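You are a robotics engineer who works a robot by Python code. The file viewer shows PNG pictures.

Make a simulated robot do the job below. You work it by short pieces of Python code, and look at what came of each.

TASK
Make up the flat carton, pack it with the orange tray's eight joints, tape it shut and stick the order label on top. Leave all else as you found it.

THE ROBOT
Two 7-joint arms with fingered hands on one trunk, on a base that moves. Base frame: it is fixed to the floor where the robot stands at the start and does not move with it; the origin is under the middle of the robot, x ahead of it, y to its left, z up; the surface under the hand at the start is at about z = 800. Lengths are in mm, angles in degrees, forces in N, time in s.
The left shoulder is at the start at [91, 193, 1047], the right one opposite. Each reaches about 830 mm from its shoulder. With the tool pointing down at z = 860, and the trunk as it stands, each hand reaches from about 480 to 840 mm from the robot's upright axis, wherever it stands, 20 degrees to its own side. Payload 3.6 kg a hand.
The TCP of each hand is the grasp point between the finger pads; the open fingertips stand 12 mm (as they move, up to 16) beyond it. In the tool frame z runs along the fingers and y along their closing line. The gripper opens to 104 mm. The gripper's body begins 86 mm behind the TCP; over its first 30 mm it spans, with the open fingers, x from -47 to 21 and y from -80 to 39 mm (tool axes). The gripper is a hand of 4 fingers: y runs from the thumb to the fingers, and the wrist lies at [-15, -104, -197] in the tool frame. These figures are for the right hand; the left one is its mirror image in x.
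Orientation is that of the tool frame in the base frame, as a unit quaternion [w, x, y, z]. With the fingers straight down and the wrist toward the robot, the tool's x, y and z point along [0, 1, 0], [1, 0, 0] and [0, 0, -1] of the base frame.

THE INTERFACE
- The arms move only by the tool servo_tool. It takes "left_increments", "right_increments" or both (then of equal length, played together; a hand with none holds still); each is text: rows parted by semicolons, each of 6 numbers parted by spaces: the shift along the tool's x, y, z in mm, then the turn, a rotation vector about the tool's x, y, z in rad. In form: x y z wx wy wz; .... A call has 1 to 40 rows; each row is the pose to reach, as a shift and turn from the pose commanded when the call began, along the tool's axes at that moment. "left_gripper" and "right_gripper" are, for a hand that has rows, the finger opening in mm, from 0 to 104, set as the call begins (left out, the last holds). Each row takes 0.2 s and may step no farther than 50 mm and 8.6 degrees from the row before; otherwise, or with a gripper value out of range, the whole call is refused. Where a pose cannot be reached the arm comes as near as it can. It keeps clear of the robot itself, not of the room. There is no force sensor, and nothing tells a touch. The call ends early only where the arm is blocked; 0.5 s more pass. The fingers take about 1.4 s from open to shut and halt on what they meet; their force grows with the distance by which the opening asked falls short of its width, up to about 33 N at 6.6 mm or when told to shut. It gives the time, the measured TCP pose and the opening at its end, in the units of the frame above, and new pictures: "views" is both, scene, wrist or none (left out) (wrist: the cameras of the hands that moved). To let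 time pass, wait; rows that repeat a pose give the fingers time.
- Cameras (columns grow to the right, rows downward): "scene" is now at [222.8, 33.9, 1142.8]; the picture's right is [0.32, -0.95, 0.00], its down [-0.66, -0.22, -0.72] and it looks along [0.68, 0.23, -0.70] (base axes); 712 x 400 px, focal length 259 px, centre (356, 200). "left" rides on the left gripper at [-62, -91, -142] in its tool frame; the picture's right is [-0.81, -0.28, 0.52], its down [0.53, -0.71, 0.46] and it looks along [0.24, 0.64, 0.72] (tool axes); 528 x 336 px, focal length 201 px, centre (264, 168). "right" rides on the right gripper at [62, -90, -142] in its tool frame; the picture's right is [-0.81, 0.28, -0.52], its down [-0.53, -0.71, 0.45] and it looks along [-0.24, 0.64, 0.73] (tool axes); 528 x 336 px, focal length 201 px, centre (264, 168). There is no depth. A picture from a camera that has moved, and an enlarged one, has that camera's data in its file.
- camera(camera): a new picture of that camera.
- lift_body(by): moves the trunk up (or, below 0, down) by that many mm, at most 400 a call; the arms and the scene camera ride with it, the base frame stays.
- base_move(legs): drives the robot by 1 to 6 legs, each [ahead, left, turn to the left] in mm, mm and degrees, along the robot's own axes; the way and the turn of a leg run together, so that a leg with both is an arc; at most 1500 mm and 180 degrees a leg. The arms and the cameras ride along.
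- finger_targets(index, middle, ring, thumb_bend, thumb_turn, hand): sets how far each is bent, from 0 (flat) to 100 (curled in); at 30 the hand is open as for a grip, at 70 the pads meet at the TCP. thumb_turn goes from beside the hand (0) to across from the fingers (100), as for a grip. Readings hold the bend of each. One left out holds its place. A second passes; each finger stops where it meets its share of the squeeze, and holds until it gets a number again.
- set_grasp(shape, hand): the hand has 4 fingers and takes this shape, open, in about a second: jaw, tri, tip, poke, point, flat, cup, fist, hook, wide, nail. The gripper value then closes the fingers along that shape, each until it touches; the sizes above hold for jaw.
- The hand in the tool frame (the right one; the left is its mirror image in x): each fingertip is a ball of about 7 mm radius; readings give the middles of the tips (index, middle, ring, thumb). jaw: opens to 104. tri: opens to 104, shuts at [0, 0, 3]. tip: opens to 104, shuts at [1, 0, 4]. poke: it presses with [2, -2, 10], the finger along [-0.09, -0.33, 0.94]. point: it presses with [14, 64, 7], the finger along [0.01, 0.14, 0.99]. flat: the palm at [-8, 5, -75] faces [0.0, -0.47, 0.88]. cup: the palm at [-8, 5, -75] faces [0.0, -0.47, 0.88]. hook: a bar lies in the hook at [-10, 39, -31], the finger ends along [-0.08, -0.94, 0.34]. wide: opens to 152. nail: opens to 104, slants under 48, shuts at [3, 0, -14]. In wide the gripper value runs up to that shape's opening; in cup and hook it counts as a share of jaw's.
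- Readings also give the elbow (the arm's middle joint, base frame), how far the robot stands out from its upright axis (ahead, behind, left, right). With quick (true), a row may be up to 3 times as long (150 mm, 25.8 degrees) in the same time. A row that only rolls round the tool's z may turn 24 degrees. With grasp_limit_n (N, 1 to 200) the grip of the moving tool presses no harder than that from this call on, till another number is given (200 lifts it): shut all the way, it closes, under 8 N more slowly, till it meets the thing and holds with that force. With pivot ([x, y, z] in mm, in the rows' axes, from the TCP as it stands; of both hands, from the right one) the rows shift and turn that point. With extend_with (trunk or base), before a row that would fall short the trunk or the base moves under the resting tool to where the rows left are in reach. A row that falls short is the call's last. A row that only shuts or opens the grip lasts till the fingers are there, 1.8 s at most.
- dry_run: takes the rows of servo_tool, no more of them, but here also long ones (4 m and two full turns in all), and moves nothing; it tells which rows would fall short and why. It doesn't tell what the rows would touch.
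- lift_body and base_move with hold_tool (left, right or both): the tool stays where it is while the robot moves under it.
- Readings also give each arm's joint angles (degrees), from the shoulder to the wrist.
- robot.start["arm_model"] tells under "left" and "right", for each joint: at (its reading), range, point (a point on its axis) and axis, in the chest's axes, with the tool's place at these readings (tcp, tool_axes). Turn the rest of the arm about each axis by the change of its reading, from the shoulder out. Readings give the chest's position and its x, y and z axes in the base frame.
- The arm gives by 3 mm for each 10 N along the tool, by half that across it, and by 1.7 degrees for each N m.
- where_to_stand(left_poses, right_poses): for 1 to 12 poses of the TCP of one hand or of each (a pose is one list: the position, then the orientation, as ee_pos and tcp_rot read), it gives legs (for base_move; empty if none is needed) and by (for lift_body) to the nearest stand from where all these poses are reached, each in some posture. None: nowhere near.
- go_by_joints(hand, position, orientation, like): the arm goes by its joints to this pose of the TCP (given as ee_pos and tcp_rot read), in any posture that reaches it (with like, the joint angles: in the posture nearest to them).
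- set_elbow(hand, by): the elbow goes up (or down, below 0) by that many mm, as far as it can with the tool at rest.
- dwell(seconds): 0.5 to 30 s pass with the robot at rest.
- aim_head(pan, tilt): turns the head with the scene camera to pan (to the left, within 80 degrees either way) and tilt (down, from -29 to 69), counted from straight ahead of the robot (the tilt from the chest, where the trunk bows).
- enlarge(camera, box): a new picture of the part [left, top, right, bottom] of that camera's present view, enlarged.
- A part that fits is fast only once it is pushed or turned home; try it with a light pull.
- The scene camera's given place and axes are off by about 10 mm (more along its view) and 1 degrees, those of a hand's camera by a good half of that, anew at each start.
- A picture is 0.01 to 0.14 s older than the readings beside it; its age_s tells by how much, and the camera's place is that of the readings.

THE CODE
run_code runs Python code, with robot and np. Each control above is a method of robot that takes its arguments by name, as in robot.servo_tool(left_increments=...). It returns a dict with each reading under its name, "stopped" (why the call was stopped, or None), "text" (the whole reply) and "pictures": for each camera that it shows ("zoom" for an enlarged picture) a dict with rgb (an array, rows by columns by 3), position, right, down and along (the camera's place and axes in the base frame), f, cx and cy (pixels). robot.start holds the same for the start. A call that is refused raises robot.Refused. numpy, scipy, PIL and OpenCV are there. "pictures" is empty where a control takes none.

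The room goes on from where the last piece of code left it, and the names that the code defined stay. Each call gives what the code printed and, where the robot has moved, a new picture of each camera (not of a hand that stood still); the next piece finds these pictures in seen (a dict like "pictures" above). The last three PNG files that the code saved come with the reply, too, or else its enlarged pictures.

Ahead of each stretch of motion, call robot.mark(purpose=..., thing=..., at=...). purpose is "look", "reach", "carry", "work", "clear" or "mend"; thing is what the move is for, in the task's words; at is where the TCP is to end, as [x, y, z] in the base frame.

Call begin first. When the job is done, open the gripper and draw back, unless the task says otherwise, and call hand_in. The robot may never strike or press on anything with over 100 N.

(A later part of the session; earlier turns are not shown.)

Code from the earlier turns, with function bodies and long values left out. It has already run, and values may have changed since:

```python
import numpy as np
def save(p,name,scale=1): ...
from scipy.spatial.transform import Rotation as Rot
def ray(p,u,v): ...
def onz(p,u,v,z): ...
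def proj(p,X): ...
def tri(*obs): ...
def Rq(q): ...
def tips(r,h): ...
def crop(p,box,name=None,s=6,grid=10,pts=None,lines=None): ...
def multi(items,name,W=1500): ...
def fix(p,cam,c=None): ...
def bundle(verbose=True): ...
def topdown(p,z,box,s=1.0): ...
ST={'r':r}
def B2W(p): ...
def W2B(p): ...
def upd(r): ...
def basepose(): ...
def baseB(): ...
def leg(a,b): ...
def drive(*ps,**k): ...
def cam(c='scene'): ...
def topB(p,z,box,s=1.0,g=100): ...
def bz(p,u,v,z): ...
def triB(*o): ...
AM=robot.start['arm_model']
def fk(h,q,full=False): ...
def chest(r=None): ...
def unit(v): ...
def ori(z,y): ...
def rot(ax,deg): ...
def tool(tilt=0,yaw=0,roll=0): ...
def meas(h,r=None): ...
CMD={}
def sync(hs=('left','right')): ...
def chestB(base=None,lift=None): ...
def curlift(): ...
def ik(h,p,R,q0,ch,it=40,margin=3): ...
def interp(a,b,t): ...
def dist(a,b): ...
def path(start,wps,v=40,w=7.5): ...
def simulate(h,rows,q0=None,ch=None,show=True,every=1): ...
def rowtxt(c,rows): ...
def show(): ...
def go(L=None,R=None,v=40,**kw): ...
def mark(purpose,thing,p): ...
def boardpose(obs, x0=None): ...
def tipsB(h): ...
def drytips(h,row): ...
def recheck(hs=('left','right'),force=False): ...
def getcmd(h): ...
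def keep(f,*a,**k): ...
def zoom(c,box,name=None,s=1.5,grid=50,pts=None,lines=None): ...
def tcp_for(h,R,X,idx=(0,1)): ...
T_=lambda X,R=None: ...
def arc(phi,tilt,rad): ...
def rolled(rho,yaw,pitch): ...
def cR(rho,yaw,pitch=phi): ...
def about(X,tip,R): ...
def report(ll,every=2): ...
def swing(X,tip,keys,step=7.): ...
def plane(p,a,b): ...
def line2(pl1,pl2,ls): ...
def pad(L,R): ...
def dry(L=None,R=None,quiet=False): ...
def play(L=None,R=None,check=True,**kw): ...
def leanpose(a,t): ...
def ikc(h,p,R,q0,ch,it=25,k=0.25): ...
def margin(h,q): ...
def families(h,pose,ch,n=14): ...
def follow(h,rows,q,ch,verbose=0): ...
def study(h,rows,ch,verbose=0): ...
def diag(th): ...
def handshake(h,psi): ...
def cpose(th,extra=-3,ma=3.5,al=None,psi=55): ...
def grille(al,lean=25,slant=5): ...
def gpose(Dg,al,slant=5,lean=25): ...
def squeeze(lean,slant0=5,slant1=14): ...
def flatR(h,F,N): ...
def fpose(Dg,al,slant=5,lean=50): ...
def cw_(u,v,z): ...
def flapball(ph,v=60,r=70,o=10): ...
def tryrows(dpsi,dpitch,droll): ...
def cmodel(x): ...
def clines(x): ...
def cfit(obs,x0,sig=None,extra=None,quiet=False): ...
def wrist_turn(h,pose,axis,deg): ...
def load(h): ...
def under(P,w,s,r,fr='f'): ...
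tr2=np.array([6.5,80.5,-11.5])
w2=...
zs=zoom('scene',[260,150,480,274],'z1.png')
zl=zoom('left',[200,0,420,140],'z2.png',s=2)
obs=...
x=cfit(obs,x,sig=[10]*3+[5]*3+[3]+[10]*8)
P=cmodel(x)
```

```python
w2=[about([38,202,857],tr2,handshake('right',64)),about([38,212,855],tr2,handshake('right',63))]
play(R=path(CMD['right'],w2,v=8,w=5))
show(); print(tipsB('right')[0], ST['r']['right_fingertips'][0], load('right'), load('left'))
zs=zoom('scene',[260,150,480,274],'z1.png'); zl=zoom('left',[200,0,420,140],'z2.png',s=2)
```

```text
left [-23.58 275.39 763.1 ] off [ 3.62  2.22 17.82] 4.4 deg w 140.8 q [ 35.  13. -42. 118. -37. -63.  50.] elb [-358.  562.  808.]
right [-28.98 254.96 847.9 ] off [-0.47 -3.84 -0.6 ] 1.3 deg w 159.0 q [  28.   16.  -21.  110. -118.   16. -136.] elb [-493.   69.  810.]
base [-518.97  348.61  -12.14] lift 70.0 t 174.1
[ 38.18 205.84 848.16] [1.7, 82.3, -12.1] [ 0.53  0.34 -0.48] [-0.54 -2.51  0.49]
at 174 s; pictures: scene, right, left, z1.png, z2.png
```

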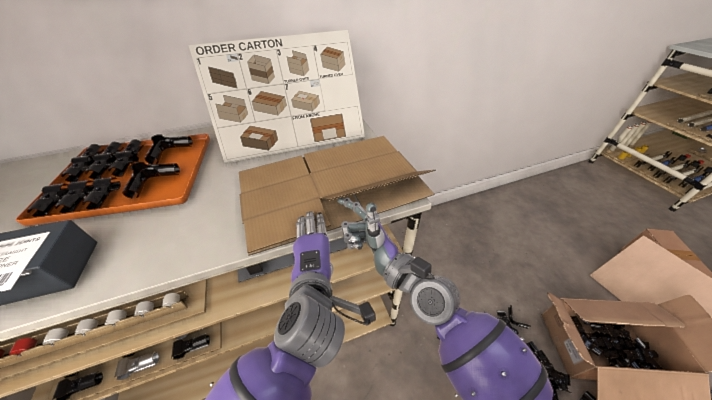

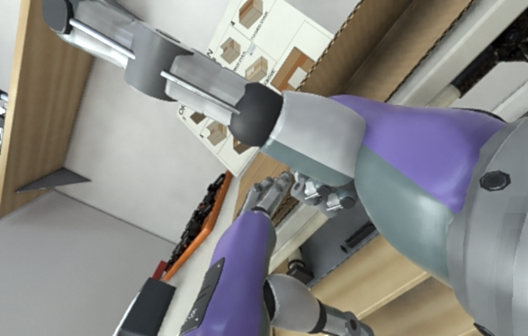

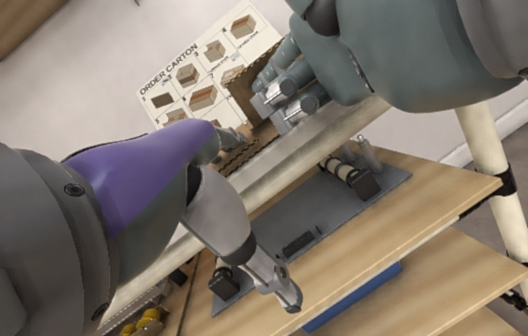

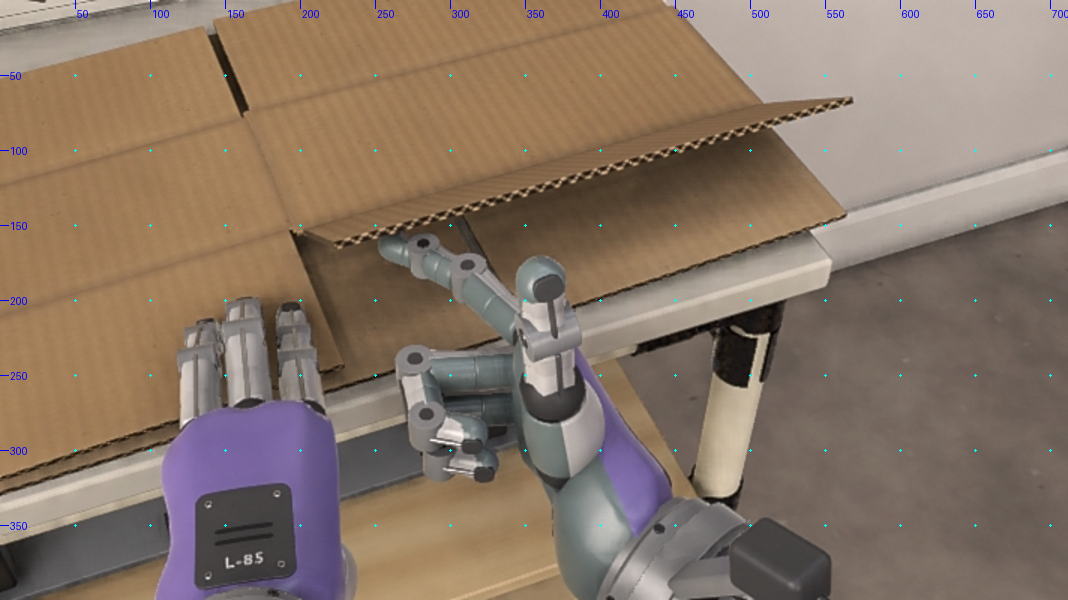

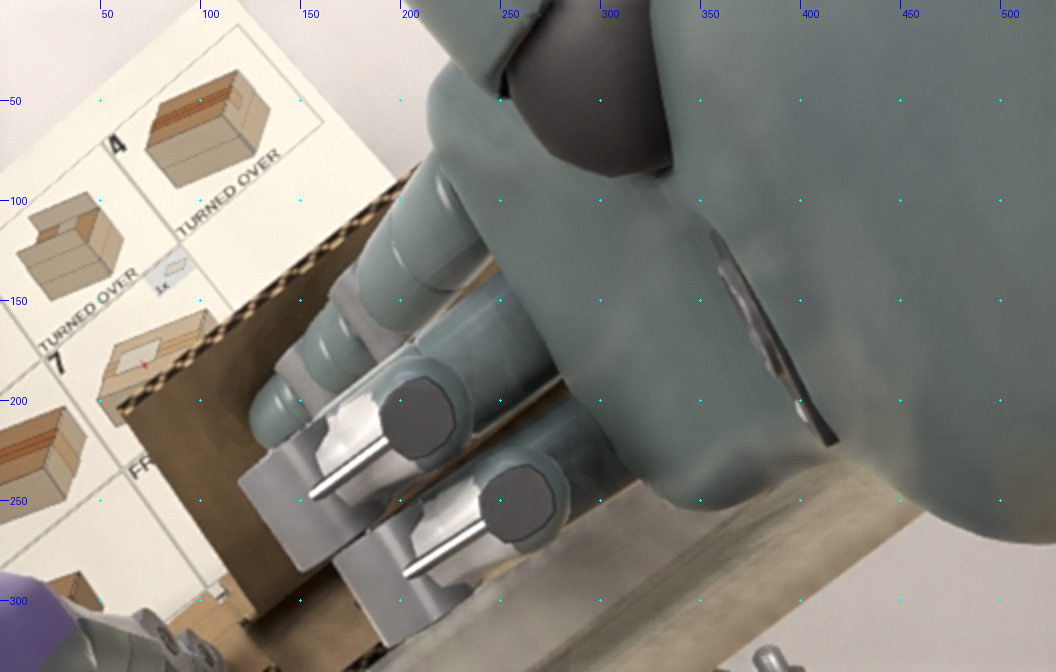

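```python
def fb(a,l,r=68,c=(102,813),off=4): 
    a=np.radians(a); return [c[0]-r*np.cos(a)-(8.75-off)*np.sin(a),l,c[1]+r*np.sin(a)-(8.75-off)*np.cos(a)]
Rh=handshake('right',60)
w=[about(fb(a,l),tr2,Rh) for a,l in ((55,200),(70,192),(85,184),(100,178))]
back=[about(fb(85,176,off=0),tr2,Rh),about(fb(70,172,off=0),tr2,Rh)]
mark('work','flat carton: bend the upper long flap up as a handle',w[-1][0])
rows=path(CMD['right'],w,v=20)+[w[-1]]+path(w[-1],back,v=20)
play(R=rows)
show(); print(tipsB('right')[0], ST['r']['right_fingertips'][0], load('right'), load('left'))
zs=zoom('scene',[260,120,480,244],'z1.png')
```

```text
left [-23.49 275.43 763.2 ] off [ 3.72  2.26 17.92] 4.4 deg w 140.6 q [ 35.  13. -42. 118. -37. -64.  50.] elb [-358.  559.  805.]
right [  5.59 220.64 869.1 ] off [-0.96 -1.57  1.69] 0.5 deg w 151.9 q [  34.   17.  -19.  108. -123.   18. -129.] elb [-464.   53.  811.]
base [-518.94  348.52  -12.14] lift 70.0 t 176.6
[ 68.92 173.31 880.96] [11.7, 78.6, -8.7] [ 0.02 -0.1  -0.26] [-0.54 -2.51  0.49]
at 177 s; pictures: scene, right, z1.png
```

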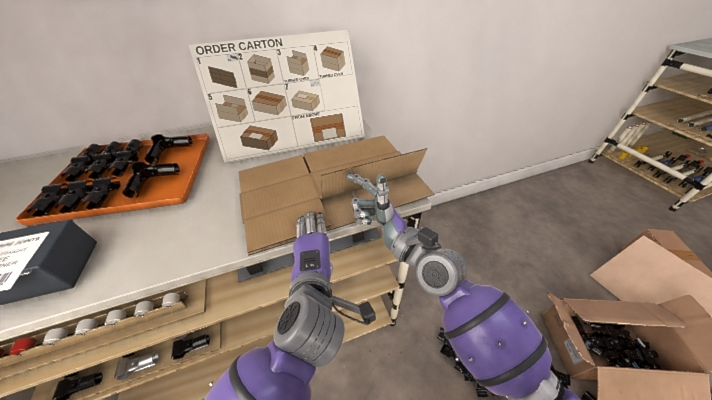

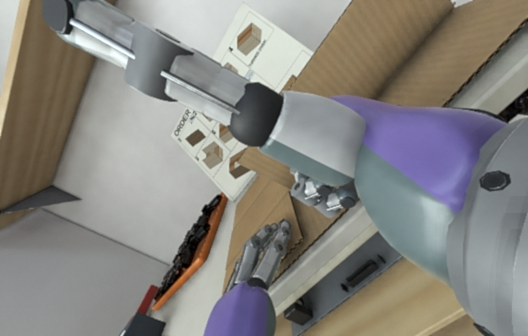

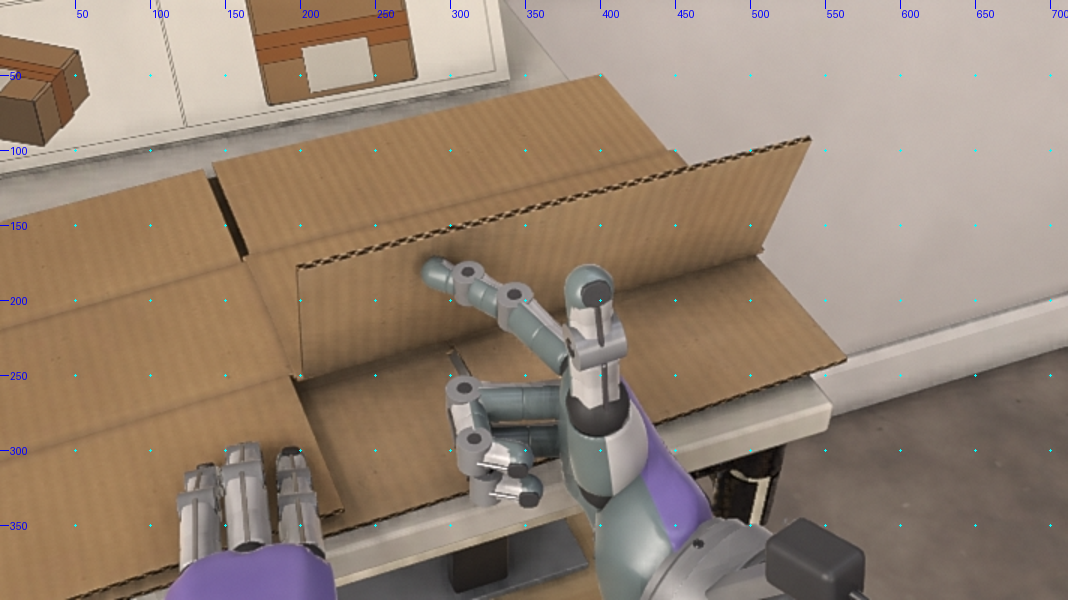

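```python
obs=[(zs,'CBfB',198,178),(zs,'CBfC',540,92),(zs,'DCfC',564,239),(zs,'BAfB',229,341),(zs,'Bf',196,252),(zs,'Br',163,172),(zs,'Cf',508,167),(zs,'CBrC',401,50),(zs,'CBrB',142,108),(zs,'Cr',448,99)]
x1=x.copy(); x1[3:5]=0; x1[2]=803; x1[6]=3; x1[7:11]=[0,0,-70,4]
x=cfit(obs,x1,sig=[10,10,1.5]+[1,1,3]+[2]+[2,2,30,3]+[3]*4); P=cmodel(x)
print({k:P[k].round(0) for k in ['Af','Bf','Cf','Df','Ar','ADfD','DCfD','CBfB','CBfC','BAfB','ADrA','ADrD']})
print(AM['right']['range'])
ch=chestB()
def cth(th,x=None,fl=None):
    y=np.array(globals()['x'] if x is None else x); y[6]=th
    if fl is not None: y[9]=fl
    return cmodel(y)
def pinchpose(th,a=60,r=68,s=120,tilt=None):
    Q=cth(th,fl=-a); X=under(Q,'CB',s,r); return X,tool(90-a if tilt is None else tilt,x[5])
pre=pinchpose(3,r=125)
rows=path(CMD['right'],[about([25,160,905],tr2,handshake('right',55)),(pre[0]+[0,0,10],pre[1]),pinchpose(3)]+[pinchpose(t) for t in range(10,126,10)],v=40)
o=simulate('right',rows,every=2)
```

```text
pos [ 99.24 417.34 802.99] rot [-0.06  0.06  0.74] theta 2.9 front [ -0.  -1. -73.   2.] rear [-0.  0. -2. -3.] res mm 1.5
{'Af': array([ 99., 417., 803.]), 'Bf': array([102., 238., 812.]), 'Cf': array([105., -22., 813.]), 'Df': array([103., 157., 803.]), 'Ar': array([200., 419., 803.]), 'ADfD': array([ 13., 160., 803.]), 'DCfD': array([ 13., 153., 803.]), 'CBfB': array([ 76., 234., 899.]), 'CBfC': array([ 79., -19., 899.]), 'BAfB': array([ 12., 240., 809.]), 'ADrA': array([290., 416., 803.]), 'ADrD': array([294., 163., 803.])}
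[[-66.0, 170.0], [-23.0, 147.0], [-147.0, 147.0], [2.0, 144.0], [-164.0, 164.0], [-115.0, 115.0], [-172.0, 172.0]]
0 [-14. 219. 883.] err 0 0 q [  29.   13.  -14.  115. -130.   22. -125.] elb [-489.   80.  805.] wr [-208.  109.  868.]
2 [-29. 207. 901.] err 0 0 q [  26.   11.  -10.  123. -139.   31. -124.] elb [-500.   93.  803.] wr [-227.  103.  899.]
4 [-17. 189. 906.] err 0 0 q [  32.   15.   -9.  124. -145.   39. -126.] elb [-475.   66.  809.] wr [-214.   86.  931.]
6 [ -5. 171. 911.] err 0 0 q [  38.   19.  -10.  125. -149.   47. -129.] elb [-450.   37.  820.] wr [-201.   75.  962.]
8 [  6. 154. 916.] err 0 0 q [  44.   23.  -13.  125. -152.   53. -133.] elb [-424.   11.  835.] wr [-187.   70.  991.]
10 [ 18. 136. 921.] err 0 0 q [  51.   27.  -17.  124. -156.   59. -138.] elb [-400.  -11.  854.] wr [-174.   71. 1016.]
12 [ 29. 118. 926.] err 0 0 q [  57.   30.  -22.  122. -159.   64. -144.] elb [-378.  -28.  874.] wr [-161.   75. 1036.]
14 [ 41. 100. 931.] err 0 0 q [  76.   45.  -46.  120. -161.   62. -132.] elb [-356.  -96.  958.] wr [-148.   82. 1050.]
16 [ 69. 101. 872.] err 3 3 q [  61.   30.  -28.  109. -161.   56. -155.] elb [-363.  -29.  882.] wr [-115.   70.  995.]
18 [ 69. 111. 924.] err 1 1 q [  87.   45.  -59.  113. -161.   58. -125.] elb [-330.  -97.  987.] wr [-118.   91. 1046.]
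20 [ 69. 143. 978.] err 0 0 q [  93.   40.  -58.  116. -158.   68. -125.] elb [-299.  -82. 1003.] wr [-120.  125. 1096.]
22 [  68.  191. 1018.] err 0 0 q [  99.   32.  -58.  116. -157.   78. -124.] elb [-260.  -51. 1019.] wr [-121.  173. 1137.]
24 [  68.  249. 1039.] err 0 0 q [ 103.   22.  -60.  113. -160.   86. -122.] elb [-224.   -7. 1031.] wr [-121.  232. 1158.]
26 [  67.  312. 1039.] err 0 0 q [ 112.   14.  -71.  109. -159.   88. -112.] elb [-198.   31. 1066.] wr [-122.  294. 1158.]
28 [  66.  371. 1018.] err 0 0 q [ 117.    6.  -81.  103. -159.   87. -101.] elb [-182.   74. 1091.] wr [-123.  353. 1136.]
at 177 s; pictures: none, as the robot has not moved
```

```python
def pinch2(th,a=60,r=68,s=120,beta=0,back=0):
    Q=cth(th,fl=-a); X=under(Q,'CB',s,r); R0=tool(90-a,x[5]); R=rot(R0[:,1],beta)@R0
    return X-back*R[:,2],R
q0=np.array(ST['r']['right_joint angles'],float)
for beta,s in ((-20,120),(20,120),(35,90),(50,50),(70,30),(90,25)):
    rows=path(CMD['right'],[about([25,160,905],tr2,handshake('right',55)),pinch2(3,s=s,beta=beta,back=70),pinch2(3,s=s,beta=beta)]+[pinch2(t,s=s,beta=beta) for t in range(10,126,10)],v=40)
    o=follow('right',rows,q0,ch)
    Qs=np.array([a[0] for a in o])
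    print(beta,'z',rows[-1][1][:,2],'err %.0f %.0f'%(max(a[1] for a in o),max(a[2] for a in o)),'qmin',Qs.min(0).round(0),'qmax',Qs.max(0).round(0),'wr',o[-13][3][5].round(0))
```

```text
-20 z [ 0.47 -0.34 -0.81] err 36 7 qmin [  24.   -8. -144.   92. -161.   22. -157.] qmax [ 155.   51.   -1.  129. -130.   90.  -46.] wr [-111.  159.  992.]
20 z [ 0.47  0.35 -0.81] err 0 0 qmin [  24.    9.  -75.  103. -158.   22. -149.] qmax [ 109.   50.  -10.  122. -130.   71.  -98.] wr [-110.   17.  975.]
35 z [ 0.4   0.58 -0.71] err 6 4 qmin [  24.    9.  -72.   93. -153.    8. -169.] qmax [  99.   62.  -11.  122.  -89.   51. -106.] wr [-102.  -43.  957.]
50 z [ 0.31  0.77 -0.56] err 171 37 qmin [  24.    9.  -44.   91. -137.    9. -169.] qmax [  82.   66.  -11.  122.  -76.   43. -122.] wr [-167. -135.  928.]
70 z [ 0.16  0.94 -0.3 ] err 10 3 qmin [  24.    9. -114.   15. -153.  -83. -127.] qmax [ 126.   60.  -11.  122. -102.   26.  -61.] wr [ -44. -181.  866.]
90 z [-0.01  1.   -0.  ] err 44 14 qmin [  24.    9. -106.   12. -160.  -89. -129.] qmax [ 115.   56.  -11.  122. -115.   26.  -51.] wr [ -55. -170.  831.]
at 177 s; pictures: none, as the robot has not moved
```

```python
pre=pinch2(3,a=62,s=115,beta=20,back=75)
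rows=path(CMD['right'],[about([40,165,890],tr2,handshake('right',57),),about([28,140,925],tr2,rot([1,0,0],10)@handshake('right',50))],v=25)
rows2=path(rows[-1],[pre],v=30,w=7)
print(len(rows),len(rows2),pre[0])
mark('reach','flat carton: upper long flap',pinch2(3,a=62,s=115,beta=20)[0])
assert dry(None,rows+rows2)
play(R=rows[:2],check=False)
play(R=rows[2:]+rows2,gr=56)
show(); print(tipsB('right'))
zs=zoom('scene',[260,120,480,244],'z1.png')
```

```text
4 13 [ 38.79  69.7  935.05]
every row is in reach
left [-23.58 275.39 763.2 ] off [ 3.62  2.22 17.92] 4.4 deg w 140.5 q [ 35.  13. -42. 118. -37. -64.  50.] elb [-358.  559.  806.]
right [ 38.86  70.96 936.  ] off [0.07 1.26 0.95] 0.2 deg w 54.7 q [  64.   46.  -24.  111. -128.   48. -154.] elb [-390. -100.  932.]
base [-518.97  348.61  -12.14] lift 70.0 t 181.5
[[ 70.81  78.4  951.1 ]
 [ 73.68  62.95 946.4 ]
 [ 75.41  45.21 943.51]
 [  8.26  70.66 916.03]]
at 181 s; pictures: scene, right, z1.png
```

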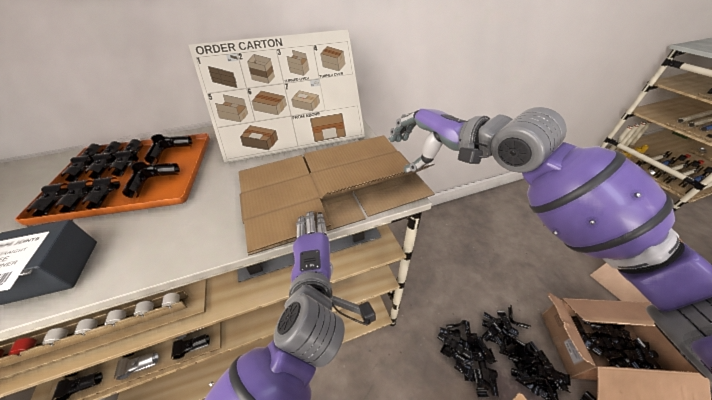

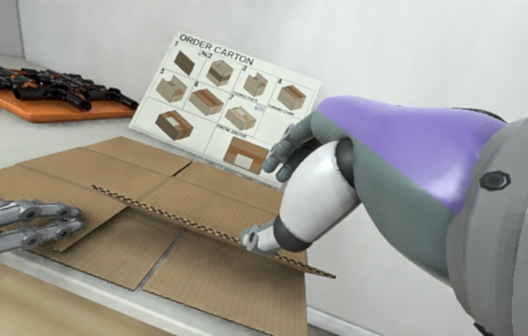

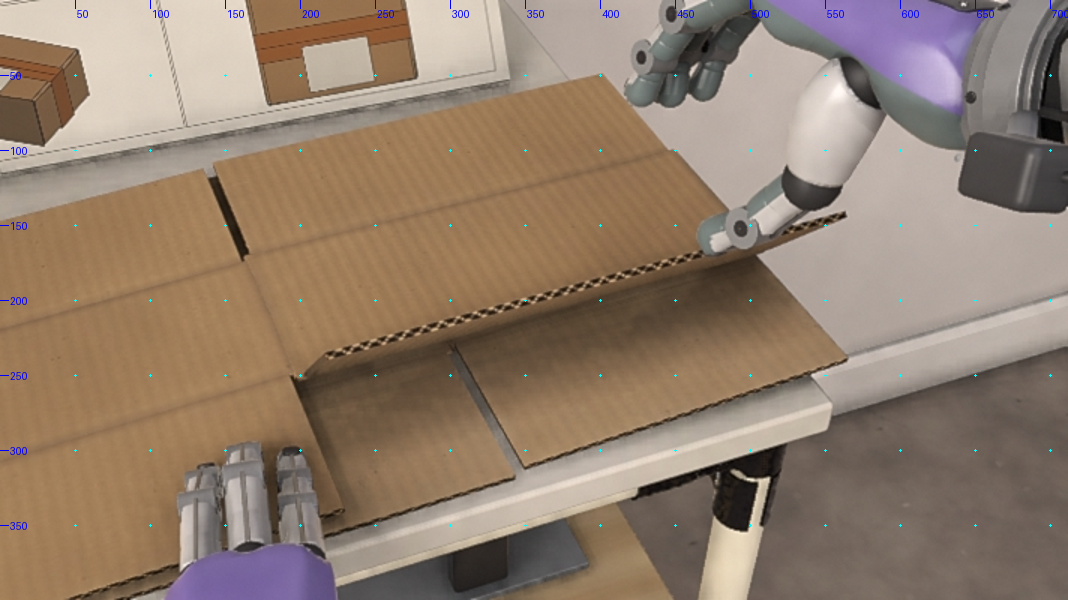

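```python
pr=fix(seen['right'],'right')
obs=[(zs,'CBfB',218,237),(zs,'CBfC',564,143),(zs,'DCfC',564,239),(zs,'BAfB',229,341),(zs,'Bf',196,252),(zs,'Br',163,172),(zs,'CBrC',402,50),(zs,'CBrB',142,108),(zs,'Cr',448,99),(zs,'ADfD',343,318),(zs,'DCfD',350,311),(pr,'CBfB',93,187),(pr,'CBfC',335,276)]
x=cfit(obs,x,sig=[10,10,1.5]+[1,1,3]+[2]+[2,2,40,3]+[3]*4); P=cmodel(x)
print({k:P[k].round(0) for k in ['Af','Bf','Cf','Df','Ar','ADfD','DCfD','CBfB','CBfC','BAfB','ADrA','ADrD']})
print(tipsB('left'), ST['r']['left_fingertips'], CMD['left'])
```

```text
pos [ 97.92 417.21 802.93] rot [-0.15 -0.1   0.91] theta 2.8 front [ -1.  -1. -48.   1.] rear [-0.  0. -2. -3.] res mm 1.9
{'Af': array([ 98., 417., 803.]), 'Bf': array([101., 237., 812.]), 'Cf': array([105., -22., 813.]), 'Df': array([102., 157., 804.]), 'Ar': array([199., 419., 803.]), 'ADfD': array([ 12., 159., 802.]), 'DCfD': array([ 12., 152., 803.]), 'CBfB': array([ 40., 233., 879.]), 'CBfC': array([ 44., -20., 879.]), 'BAfB': array([ 11., 239., 811.]), 'ADrA': array([289., 417., 803.]), 'ADrD': array([293., 164., 804.])}
[[ 40.5  256.09 814.74]
 [ 50.79 274.06 814.59]
 [ 45.09 294.01 813.  ]
 [-86.9  286.21 730.78]] [[-6.8, 83.5, -10.8], [12.8, 89.2, -7.3], [31.3, 80.3, -10.7], [-1.4, -71.8, -4.5]] (array([-27.2 , 273.17, 745.28]), array([[ 0.2 ,  0.88,  0.43],
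       [ 0.98, -0.18, -0.09],
       [-0.  ,  0.44, -0.9 ]]))
at 181 s; pictures: none, as the robot has not moved
```

```python
pL,RL=CMD['left']
Lw=[(pL+[0,0,22],RL),(pL+[0,0,44],RL),(pL+[4,-33,48],RL),(pL+[7,-66,42],RL),(pL+[7,-66,20],RL,12),(pL+[5,-66,2],RL,10)]
A_=48
Rw=[pinch2(3,a=A_,s=112,r=66,beta=20,back=55),pinch2(3,a=A_,s=112,r=66,beta=20)]
mark('reach','flat carton: pinch the upper long flap, press the lower one',Rw[-1][0])
Lr=path(CMD['left'],Lw,v=35); Rr_=path(CMD['right'],Rw,v=14,w=4)
print(len(Lr),len(Rr_))
play(L=Lr,R=Rr_)
play(R=[CMD['right']],gr=0,check=False)
show(); print(tipsB('right'),tipsB('left'),load('left'),load('right'))
zs=zoom('scene',[260,120,480,244],'z1.png')
```

```text
8 8
left [-24.12 205.16 764.6 ] off [-1.92 -2.01 17.32] 4.2 deg w 132.9 q [ 45.   7. -52. 108. -40. -70.  57.] elb [-315.  516.  811.]
right [ 58.68  92.66 861.5 ] off [-0.13  0.2  -0.69] 0.2 deg w 0.7 q [  53.   39.  -28.  103. -140.   21. -161.] elb [-416.  -65.  885.]
base [-518.97  348.61  -12.14] lift 70.0 t 186.6
[[ 60.72  97.12 862.  ]
 [ 66.36  83.71 857.8 ]
 [ 68.39  66.03 857.54]
 [ 53.05  93.57 851.9 ]] [[ 34.58 185.62 807.81]
 [ 43.8  203.25 807.19]
 [ 42.32 220.18 807.27]
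 [-87.48 216.47 732.42]] [-0.54 -2.39  0.23] [ 0.02 -0.05  0.08]
at 187 s; pictures: scene, right, left, z1.png
```

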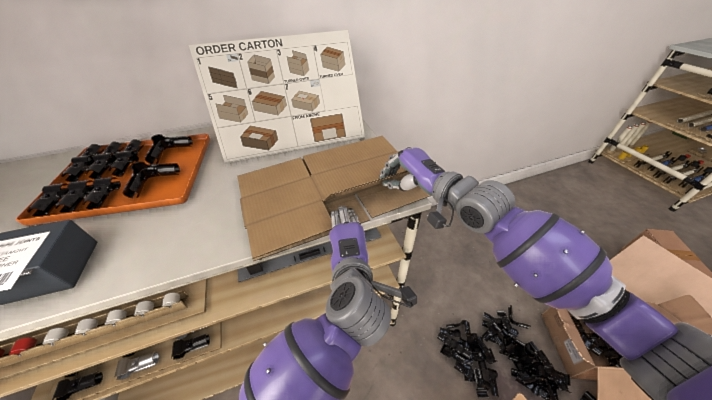

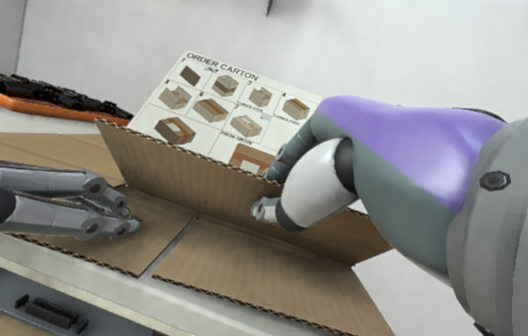

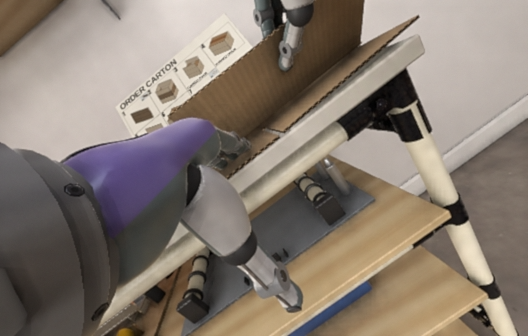

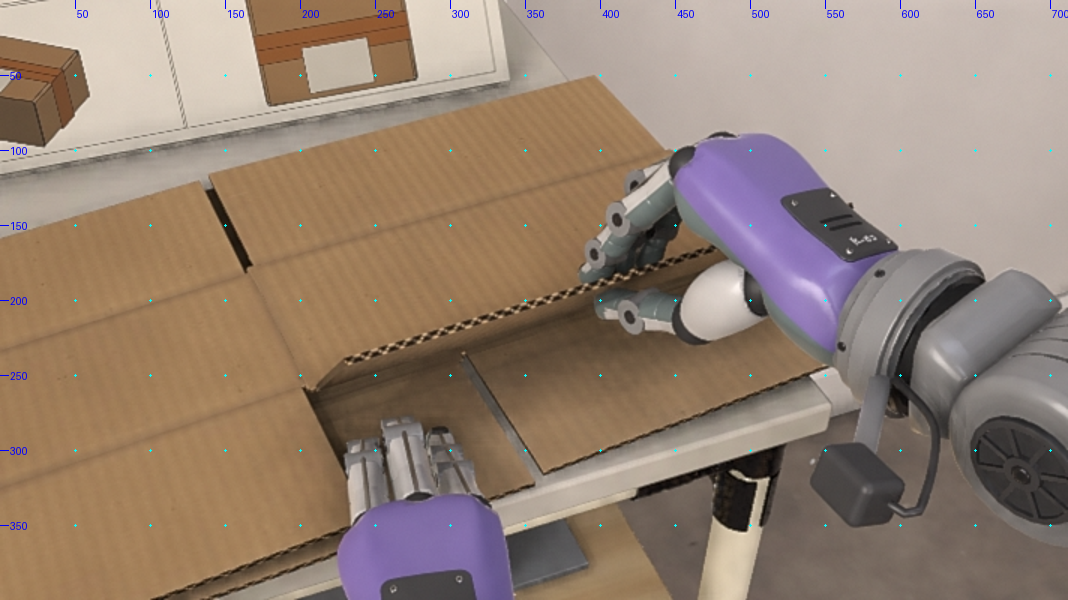

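```python
pr=fix(seen['right'],'right')
obs=[(zs,'CBfB',231,241),(zs,'Bf',205,260),(zs,'Br',166,180),(zs,'CBrC',397,51),(zs,'CBrB',140,116),(zs,'Cr',446,100),(zs,'ADfD',356,324),(zs,'DCfD',363,315),(pr,'CBfB',96,120)]
x=cfit(obs,x,sig=[10,10,1.5]+[1,1,3]+[2]+[2,2,40,3]+[3]*4); P=cmodel(x)
print({k:P[k].round(0) for k in ['Af','Bf','Cf','Df','Ar','ADfD','DCfD','CBfB','CBfC','BAfB','ADrA','ADrD']})
G0=CMD['right']; TH0=x[6]
def opose(th): return G0[0]+cth(th)['Bf']-cth(TH0)['Bf'],G0[1]
rows=[opose(t) for t in (6,11,17,24,32,41,50,60)]
mark('work','flat carton: open it into a sleeve',opose(135)[0])
print(dry(None,rows+[opose(t) for t in range(70,146,10)]))
play(R=rows)
show(); print(tipsB('left'),load('left'),load('right'))
```

```text
pos [ 80.42 413.27 802.8 ] rot [-0.13 -0.14  3.21] theta 2.8 front [ -2.   0. -49.   1.] rear [-0.  0. -2. -3.] res mm 1.2
{'Af': array([ 80., 413., 803.]), 'Bf': array([ 90., 234., 812.]), 'Cf': array([105., -26., 813.]), 'Df': array([ 95., 154., 803.]), 'Ar': array([181., 419., 803.]), 'ADfD': array([  5., 152., 800.]), 'DCfD': array([  5., 145., 804.]), 'CBfB': array([ 31., 227., 880.]), 'CBfC': array([ 45., -25., 880.]), 'BAfB': array([  0., 232., 811.]), 'ADrA': array([271., 420., 803.]), 'ADrD': array([285., 168., 804.])}
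right hand would fall short: row 11, 12, 13, 14, 15, 16 (row 11: joint 5 at its end (1 is at the shoulder); short by 23.0 mm and 0.0 degrees; another posture of the arm reaches the last pose; with extend_with the robot looks for a place from which the rows are in reach)
False
left [-23.76 204.76 764.3 ] off [-1.56 -2.42 17.02] 4.3 deg w 132.7 q [ 45.   7. -52. 108. -40. -70.  57.] elb [-315.  516.  811.]
right [  52.42  181.8  1009.2 ] off [-0.99 -0.61  0.19] 0.4 deg w 0.0 q [  67.   28.  -26.  121. -153.   54. -146.] elb [-337.  -27.  895.]
base [-518.97  348.61  -12.14] lift 70.0 t 188.7
[[ 36.18 185.03 807.68]
 [ 44.03 202.72 807.1 ]
 [ 42.57 219.65 807.18]
 [-87.   216.18 731.93]] [-0.53 -2.49  0.18] [-0.18 -0.12  0.09]
at 189 s; pictures: scene, right
```

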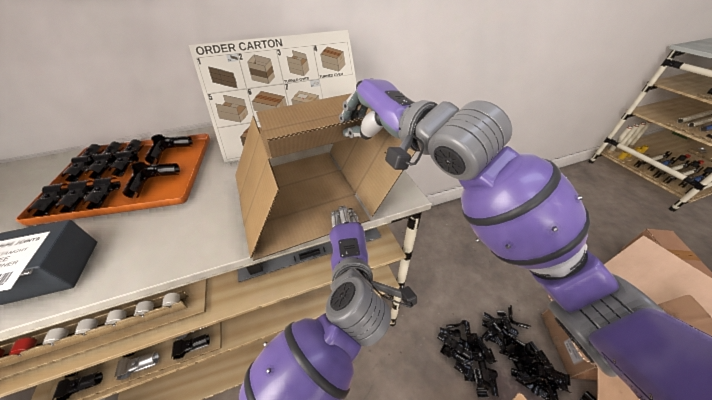

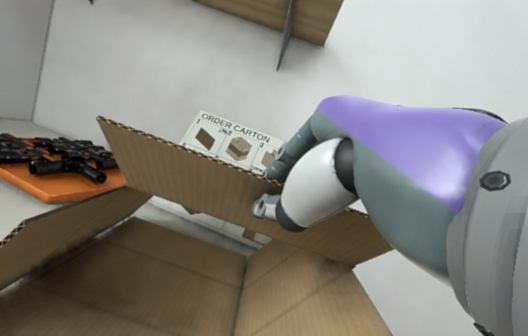

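```python
upd(robot.set_elbow(hand='right',by=110)); recheck(); show()
rows=[opose(t) for t in range(70,141,10)]
print(dry(None,rows+[opose(t) for t in (128,115,102,90)]))
```

```text
left [-23.8  204.85 764.1 ] off [-1.59 -2.32 16.82] 4.2 deg w 133.0 q [ 45.   7. -52. 108. -40. -70.  57.] elb [-318.  512.  812.]
right [  53.54  179.55 1008.5 ] off [ 0.14 -2.86 -0.51] 0.5 deg w 0.0 q [  90.   48.  -59.  120. -164.   42. -109.] elb [-335. -110. 1003.]
base [-518.97  348.61  -12.14] lift 70.0 t 189.9
right hand would fall short: row 3, 4, 5, 6, 7, 8, 9, 10, 11, 12 (row 3: joint 5 at its end (1 is at the shoulder); short by 12.0 mm and 1.0 degrees; another posture of the arm reaches the last pose; with extend_with the robot looks for a place from which the rows are in reach)
False
at 190 s; pictures: scene
```

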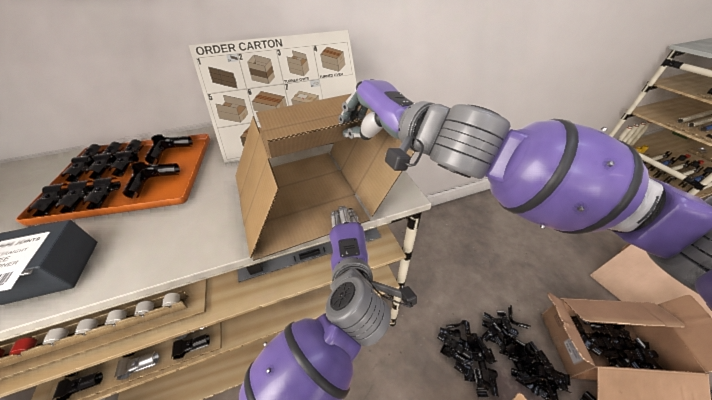

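```python
ch=chestB(); q0=np.array(ST['r']['right_joint angles'],float)
def opose2(th,a=49):
    p,R=opose(th); Q=cth(th); c=Q['Bf']; ax=unit(Q['Bf']-Q['Cf']); T=rot(ax,a-49)
    return c+T@(p-c),T@R
def manifold(h,pose,q,ch,step=8,n=14):
    "self-motion without joint limits"
    c,C=ch; p=C.T@(pose[0]-c); R=C.T@pose[1]
    def sol(q):
        for k in range(60):
            P_,Rt,pts,axs=fk(h,q,True); e=np.r_[(p-P_)/200,Rot.from_matrix(R@Rt.T).as_rotvec()]
            J=np.vstack([np.cross(axs,P_-pts).T/200,axs.T])
            if np.linalg.norm(e)<1e-3: break
            dq=J.T@np.linalg.solve(J@J.T+0.001*np.eye(6),e); q=q+np.degrees(dq*min(1,0.3/np.abs(dq).max()))
        return q,J,pts@C.T+c
    q,J,pts=sol(np.array(q,float)); out=[(q,pts)]; n0=np.linalg.svd(J)[2][-1]
    for sg in (1,-1):
        qq=q.copy(); nn=sg*n0; o=[]
        for i in range(n):
            qq,J,pp=sol(qq+step*nn*2); m=np.linalg.svd(J)[2][-1]; nn=m*np.sign(m@nn); o.append((qq,pp))
        out=out+o if sg==1 else o[::-1]+out
    return out
print(opose2(60,90)[1][:,2])
for a in (30,49,75,95):
    for th in (100,140):
        print('a',a,'th',th)
        for q,pts in manifold('right',opose2(th,a),q0,ch,n=6)[::2]: print('   ',q.round(0),'elb',pts[3].round(0))
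```

```text
[ 0.01  0.32 -0.95]
a 30 th 100
    [  45.   -5.  -25.  123. -175.   38. -172.] elb [-384.  163.  817.]
    [  52.    7.  -34.  123. -187.   38. -148.] elb [-364.   95.  828.]
    [  61.   18.  -45.  123. -198.   42. -124.] elb [-339.   33.  859.]
    [  74.   27.  -60.  123. -206.   48. -103.] elb [-311.  -17.  909.]
    [  90.   33.  -77.  123. -210.   55.  -85.] elb [-282.  -49.  973.]
    [ 108.   34.  -96.  123. -211.   63.  -69.] elb [-256.  -58. 1045.]
    [ 126.   29. -116.  123. -209.   72.  -53.] elb [-235.  -43. 1120.]
a 30 th 140
    [  36.  -16.  -36.  110. -198.   23. -164.] elb [-422.  232.  819.]
    [  43.   -7.  -43.  110. -213.   28. -140.] elb [-397.  185.  815.]
    [  53.    2.  -54.  110. -222.   37. -117.] elb [-356.  128.  828.]
    [  68.   10.  -68.  110. -225.   50.  -99.] elb [-305.   75.  867.]
    [  85.   14.  -85.  110. -222.   62.  -83.] elb [-253.   44.  928.]
    [ 102.   13. -103.  110. -217.   74.  -68.] elb [-211.   41. 1003.]
    [ 119.    7. -119.  110. -208.   84.  -52.] elb [-184.   67. 1082.]
a 49 th 100
    [  58.  -15.  -20.  121. -176.   70. -171.] elb [-314.  198.  857.]
    [  67.    3.  -32.  121. -174.   68. -149.] elb [-292.  103.  870.]
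    [  78.   17.  -46.  121. -172.   66. -127.] elb [-272.   24.  918.]
    [  93.   27.  -63.  121. -172.   63. -107.] elb [-257.  -28.  986.]
    [ 110.   32.  -81.  121. -173.   61.  -88.] elb [-247.  -52. 1062.]
    [ 128.   32. -100.  121. -174.   59.  -70.] elb [-243.  -52. 1138.]
    [ 145.   27. -119.  121. -176.   58.  -51.] elb [-244.  -28. 1213.]
a 49 th 140
    [  44.  -26.  -32.  112. -193.   54. -171.] elb [-375.  273.  850.]
    [  56.  -11.  -42.  112. -194.   58. -147.] elb [-331.  192.  845.]
    [  69.    1.  -55.  112. -193.   63. -125.] elb [-284.  118.  875.]
    [  85.    9.  -70.  112. -190.   67. -105.] elb [-240.   66.  935.]
    [ 103.   13.  -87.  112. -186.   70.  -85.] elb [-208.   41. 1013.]
    [ 120.   11. -104.  112. -181.   71.  -65.] elb [-189.   45. 1098.]
    [ 137.    5. -120.  112. -176.   70.  -44.] elb [-188.   79. 1182.]
a 75 th 100
    [ 161.   17. -125.  102. -118.   30.  -78.] elb [-259.   23. 1291.]
    [ 146.   24. -106.  102. -120.   45.  -91.] elb [-240.  -13. 1226.]
    [ 129.   25.  -86.  102. -125.   58. -102.] elb [-224.  -23. 1154.]
    [ 113.   22.  -66.  102. -133.   71. -113.] elb [-214.   -8. 1081.]
    [ 100.   13.  -47.  102. -143.   83. -126.] elb [-210.   34. 1014.]
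    [  89.   -0.  -31.  102. -155.   92. -141.] elb [-214.  100.  965.]
    [  82.  -15.  -17.  102. -170.   97. -159.] elb [-225.  179.  944.]
a 75 th 140
    [  69.  -30.  -24.   96. -188.   86. -160.] elb [-275.  269.  919.]
    [  78.  -15.  -37.   96. -174.   86. -142.] elb [-240.  193.  926.]
    [  90.   -3.  -52.   96. -161.   82. -124.] elb [-210.  126.  966.]
    [ 105.    5.  -68.   96. -149.   75. -108.] elb [-191.   79. 1030.]
    [ 121.    9.  -86.   96. -140.   64.  -92.] elb [-185.   60. 1108.]
    [ 137.    7. -104.   96. -133.   52.  -77.] elb [-192.   68. 1187.]
    [ 152.    1. -121.   96. -130.   39.  -61.] elb [-211.  105. 1256.]
a 95 th 100
    [  99.  -17.  -14.   75. -164.  105. -155.] elb [-188.  177. 1023.]
    [ 104.   -5.  -30.   75. -144.   99. -142.] elb [-183.  120. 1040.]
    [ 112.    5.  -48.   75. -126.   90. -132.] elb [-184.   72. 1078.]
    [ 123.   12.  -68.   75. -110.   77. -126.] elb [-191.   41. 1129.]
    [ 135.   14.  -88.   75.  -94.   64. -123.] elb [-203.   32. 1186.]
    [ 148.   13. -108.   75.  -77.   51. -124.] elb [-218.   44. 1240.]
    [ 158.    7. -126.   75.  -57.   40. -131.] elb [-234.   71. 1283.]
a 95 th 140
    [  90.  -31.  -15.   70. -179.   96. -153.] elb [-218.  255.  996.]
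    [  95.  -19.  -32.   70. -159.   93. -140.] elb [-198.  200. 1006.]
    [ 104.   -9.  -50.   70. -141.   87. -128.] elb [-182.  152. 1038.]
    [ 115.   -3.  -68.   70. -123.   76. -118.] elb [-175.  118. 1087.]
    [ 128.    0.  -87.   70. -106.   63. -112.] elb [-177.  106. 1146.]
    [ 140.   -1. -106.   70.  -89.   50. -110.] elb [-188.  115. 1203.]
    [ 151.   -6. -124.   70.  -69.   37. -114.] elb [-204.  143. 1248.]
at 190 s; pictures: none, as the robot has not moved
```

```python
seq=[(63,55),(67,61),(72,67),(79,73),(88,78),(98,80),(108,80),(118,80),(126,80),(133,80),(138,80),(138,80)]
rows=[opose2(*s) for s in seq]
back=[opose2(*s) for s in [(130,80),(120,80),(110,78),(100,74),(92,68)]]
print(dry(None,rows+back))
play(R=rows)
show(); print(tipsB('left'),load('left'),load('right'))
```

```text
every row is in reach
True
left [-23.47 205.71 765.1 ] off [-1.27 -1.46 17.82] 4.1 deg w 133.4 q [ 44.   7. -52. 107. -40. -69.  57.] elb [-318.  516.  812.]
right [ 71.61 400.96 991.6 ] off [-0.58 -6.58  5.31] 0.7 deg w 0.0 q [ 114.    7.  -74.   92. -137.   71. -105.] elb [-185.   71. 1080.]
base [-519.    348.39  -12.17] lift 70.0 t 192.6
[[ 36.65 185.87 808.18]
 [ 44.51 203.56 807.58]
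 [ 42.33 220.03 808.6 ]
 [-86.85 217.23 733.04]] [-0.48 -2.33  0.15] [-0.18 -0.39  0.02]
at 193 s; pictures: scene, right
```

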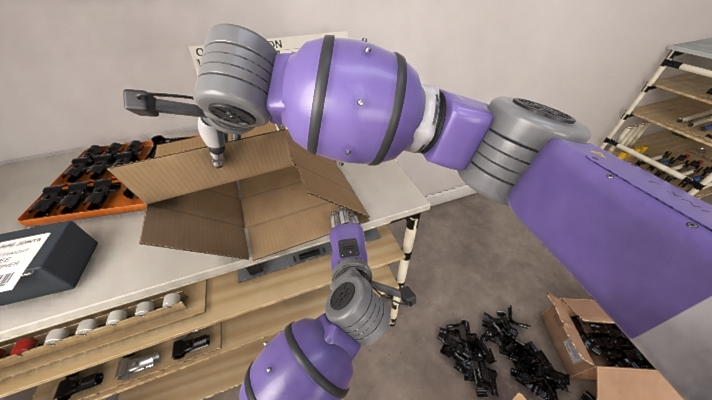

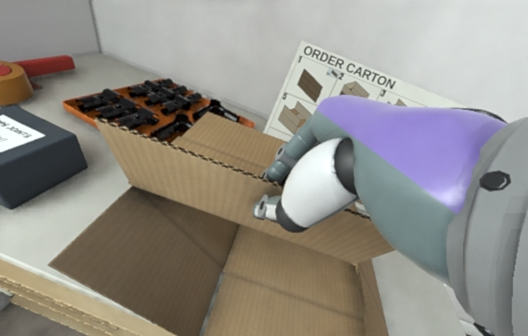

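```python
ps=fix(seen['scene'],'scene')
x1=x.copy(); x1[6]=135; x1[9]=-80
xo=cfit([(ps,'Bf',146,204),(ps,'BAfB',139,244),(ps,'BAfA',246,259),(ps,'CBfB',108,168),(ps,'ADfA',250,259)],x1,sig=[3,3,1]+[.5,.5,1]+[20]+[2,10,20,3]+[3]*4)
play(R=back)
show(); print(load('right'))
play(R=[CMD['right']]*2,gr=50,check=False)
show()
zs=zoom('scene',[160,100,440,257],'z1.png')
```

```text
pos [ 84.04 415.13 802.58] rot [-0.34 -0.2   2.55] theta 134.5 front [ -0.   0. -78.  -1.] rear [-0.  0. -2. -3.] res mm 3.5
left [-23.13 206.26 764.9 ] off [-0.93 -0.91 17.62] 4.1 deg w 133.5 q [ 44.   7. -52. 107. -40. -69.  57.] elb [-318.  516.  812.]
right [  64.25  278.53 1042.3 ] off [-2.03 -1.12 -0.65] 0.8 deg w 0.0 q [ 113.   30.  -69.  109. -138.   64. -110.] elb [-236.  -46. 1078.]
base [-518.97  348.61  -12.14] lift 70.0 t 194.7
[-0.19 -0.07  0.41]
left [-23.65 205.33 765.2 ] off [-1.45 -1.84 17.92] 4.1 deg w 133.6 q [ 44.   7. -52. 107. -40. -69.  57.] elb [-318.  516.  812.]
right [  64.76  278.29 1042.  ] off [-1.52 -1.36 -0.95] 0.3 deg w 50.3 q [ 113.   30.  -69.  110. -139.   64. -109.] elb [-235.  -45. 1079.]
base [-518.97  348.61  -12.14] lift 70.0 t 196.5
at 197 s; pictures: scene, right, z1.png
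```

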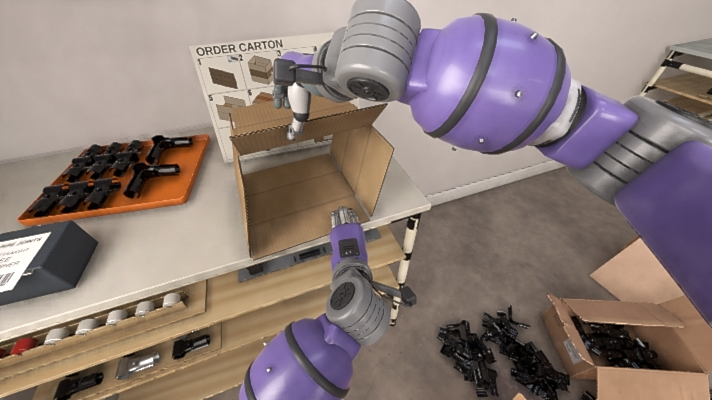

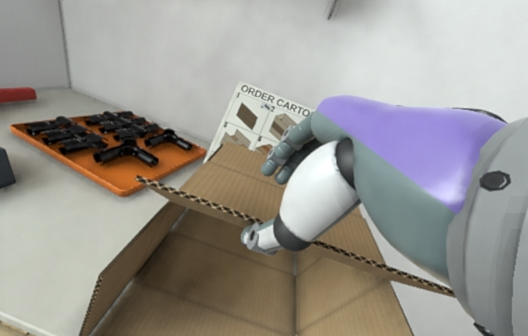

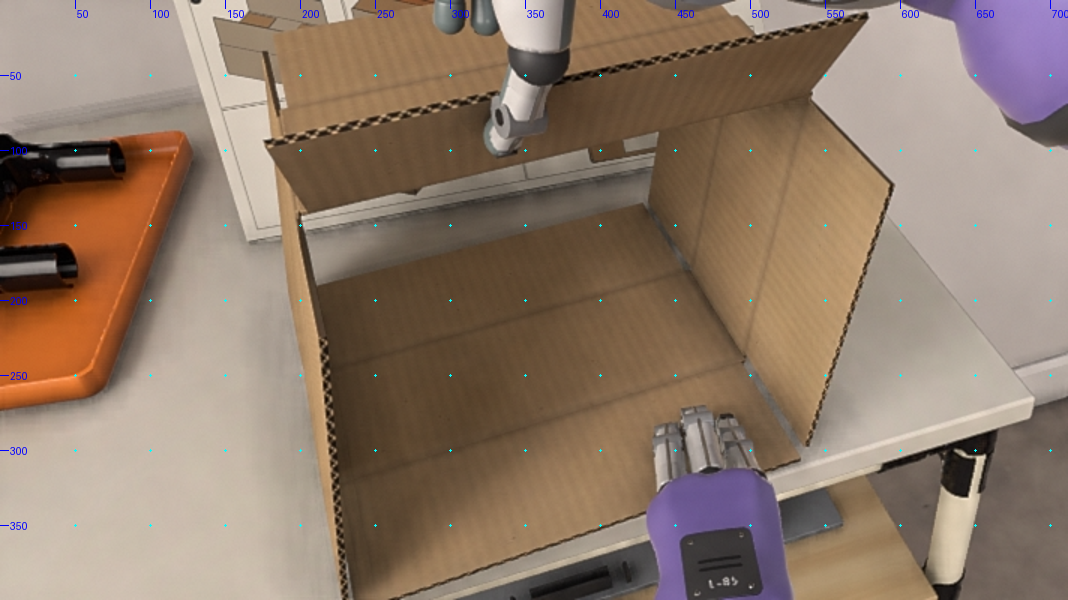

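```python
pr=fix(seen['right'],'right'); ps=fix(seen['scene'],'scene')
x1=x.copy(); x1[6]=85; x1[9]=-50
obs=[(zs,'Bf',199,143),(zs,'Cf',539,64),(zs,'Df',496,240),(zs,'DCfC',595,124),(zs,'DCfD',539,297),(zs,'ADfD',533,306),(zs,'BAfB',216,226),(zs,'CBfB',177,95),(zs,'CBfC',578,10),(zs,'ADrD',428,135),(zs,'BArB',176,34),(ps,'BAfA',250,258),(pr,'CBfB',137,178),(pr,'BAfB',100,277)]
xs=cfit(obs,x1,sig=[5,5,1]+[.5,.5,2]+[30]+[2,10,20,10]+[3,10,10,10]); P=cmodel(xs)
print({k:P[k].round(0) for k in ['Af','Bf','Cf','Df','Ar','ADfD','DCfD','DCfC','CBfB','CBfC','BAfB','BAfA','ADrA','ADrD']})
print(tipsB('right'))
crop(zs,(0,0,712,400),'z1.png',1.5,50,lines=clines(xs))
```

```text
pos [ 83.62 413.06 803.11] rot [-0.15  0.26  2.71] theta 76.3 front [ -2.  -2. -49.  -0.] rear [ 1.  0. -2. -3.] res mm 2.2
{'Af': array([ 84., 413., 803.]), 'Bf': array([ 86., 371., 978.]), 'Cf': array([ 99., 111., 979.]), 'Df': array([ 96., 153., 804.]), 'Ar': array([185., 418., 803.]), 'ADfD': array([  6., 153., 801.]), 'DCfD': array([  6., 146., 807.]), 'DCfC': array([  9., 105., 975.]), 'CBfB': array([  28.,  365., 1046.]), 'CBfC': array([  40.,  112., 1047.]), 'BAfB': array([ -4., 368., 975.]), 'BAfA': array([ -6., 408., 807.]), 'ADrA': array([275., 419., 804.]), 'ADrD': array([287., 166., 805.])}
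[[  94.27  286.01 1052.71]
 [  97.52  269.82 1047.84]
 [  98.43  253.25 1046.66]
 [  33.99  279.   1026.18]]
at 197 s; pictures: z1.png
```

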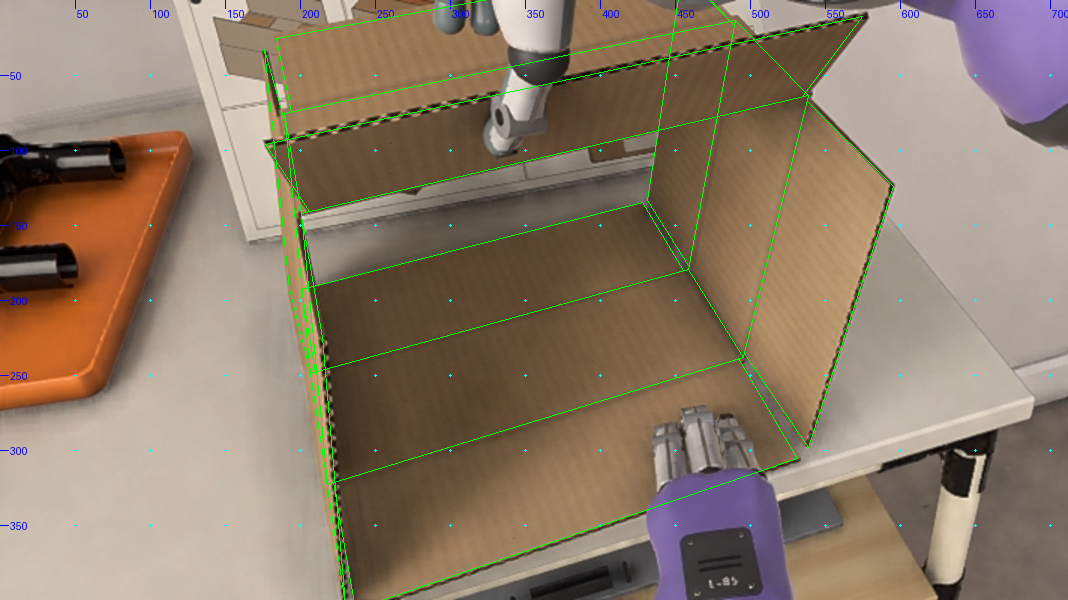

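```python
x=xs.copy(); G0=CMD['right']; TH0=x[6]; A0_=68
def opose2(th,a):
    p,R=opose(th); Q=cth(th); c=Q['Bf']; ax=unit(Q['Bf']-Q['Cf']); T=rot(ax,a-A0_)
    return c+T@(p-c),T@R
seq=[(82,72),(91,77),(102,82),(113,85),(124,85),(133,85),(140,85),(144,85),(144,85)]
rows=[opose2(*s) for s in seq]
back=[opose2(*s) for s in [(137,85),(127,85),(116,83),(106,79),(97,73),(90,66)]]
print(dry(None,rows+back))
play(R=[CMD['right']],gr=0,check=False)
play(R=rows)
show(); print(tipsB('left'),load('left'),load('right'))
zs=zoom('scene',[40,130,400,332],'z1.png')
```

```text
every row is in reach
True
left [-23.32 204.7  766.4 ] off [-1.11 -2.47 19.12] 4.4 deg w 135.4 q [ 44.   7. -52. 107. -40. -69.  58.] elb [-318.  516.  812.]
right [ 76.72 458.81 993.7 ] off [ -0.7  -10.72  15.68] 0.7 deg w 0.0 q [ 123.   -4.  -83.   77. -126.   66. -102.] elb [-173.  125. 1123.]
base [-519.03  348.49  -12.16] lift 70.0 t 201.2
[[ 38.32 186.73 811.8 ]
 [ 46.85 204.94 810.9 ]
 [ 44.42 221.2  811.12]
 [-86.67 215.51 734.04]] [-0.59 -2.47  0.47] [ 0.   -0.31 -0.23]
at 201 s; pictures: scene, right, z1.png
```

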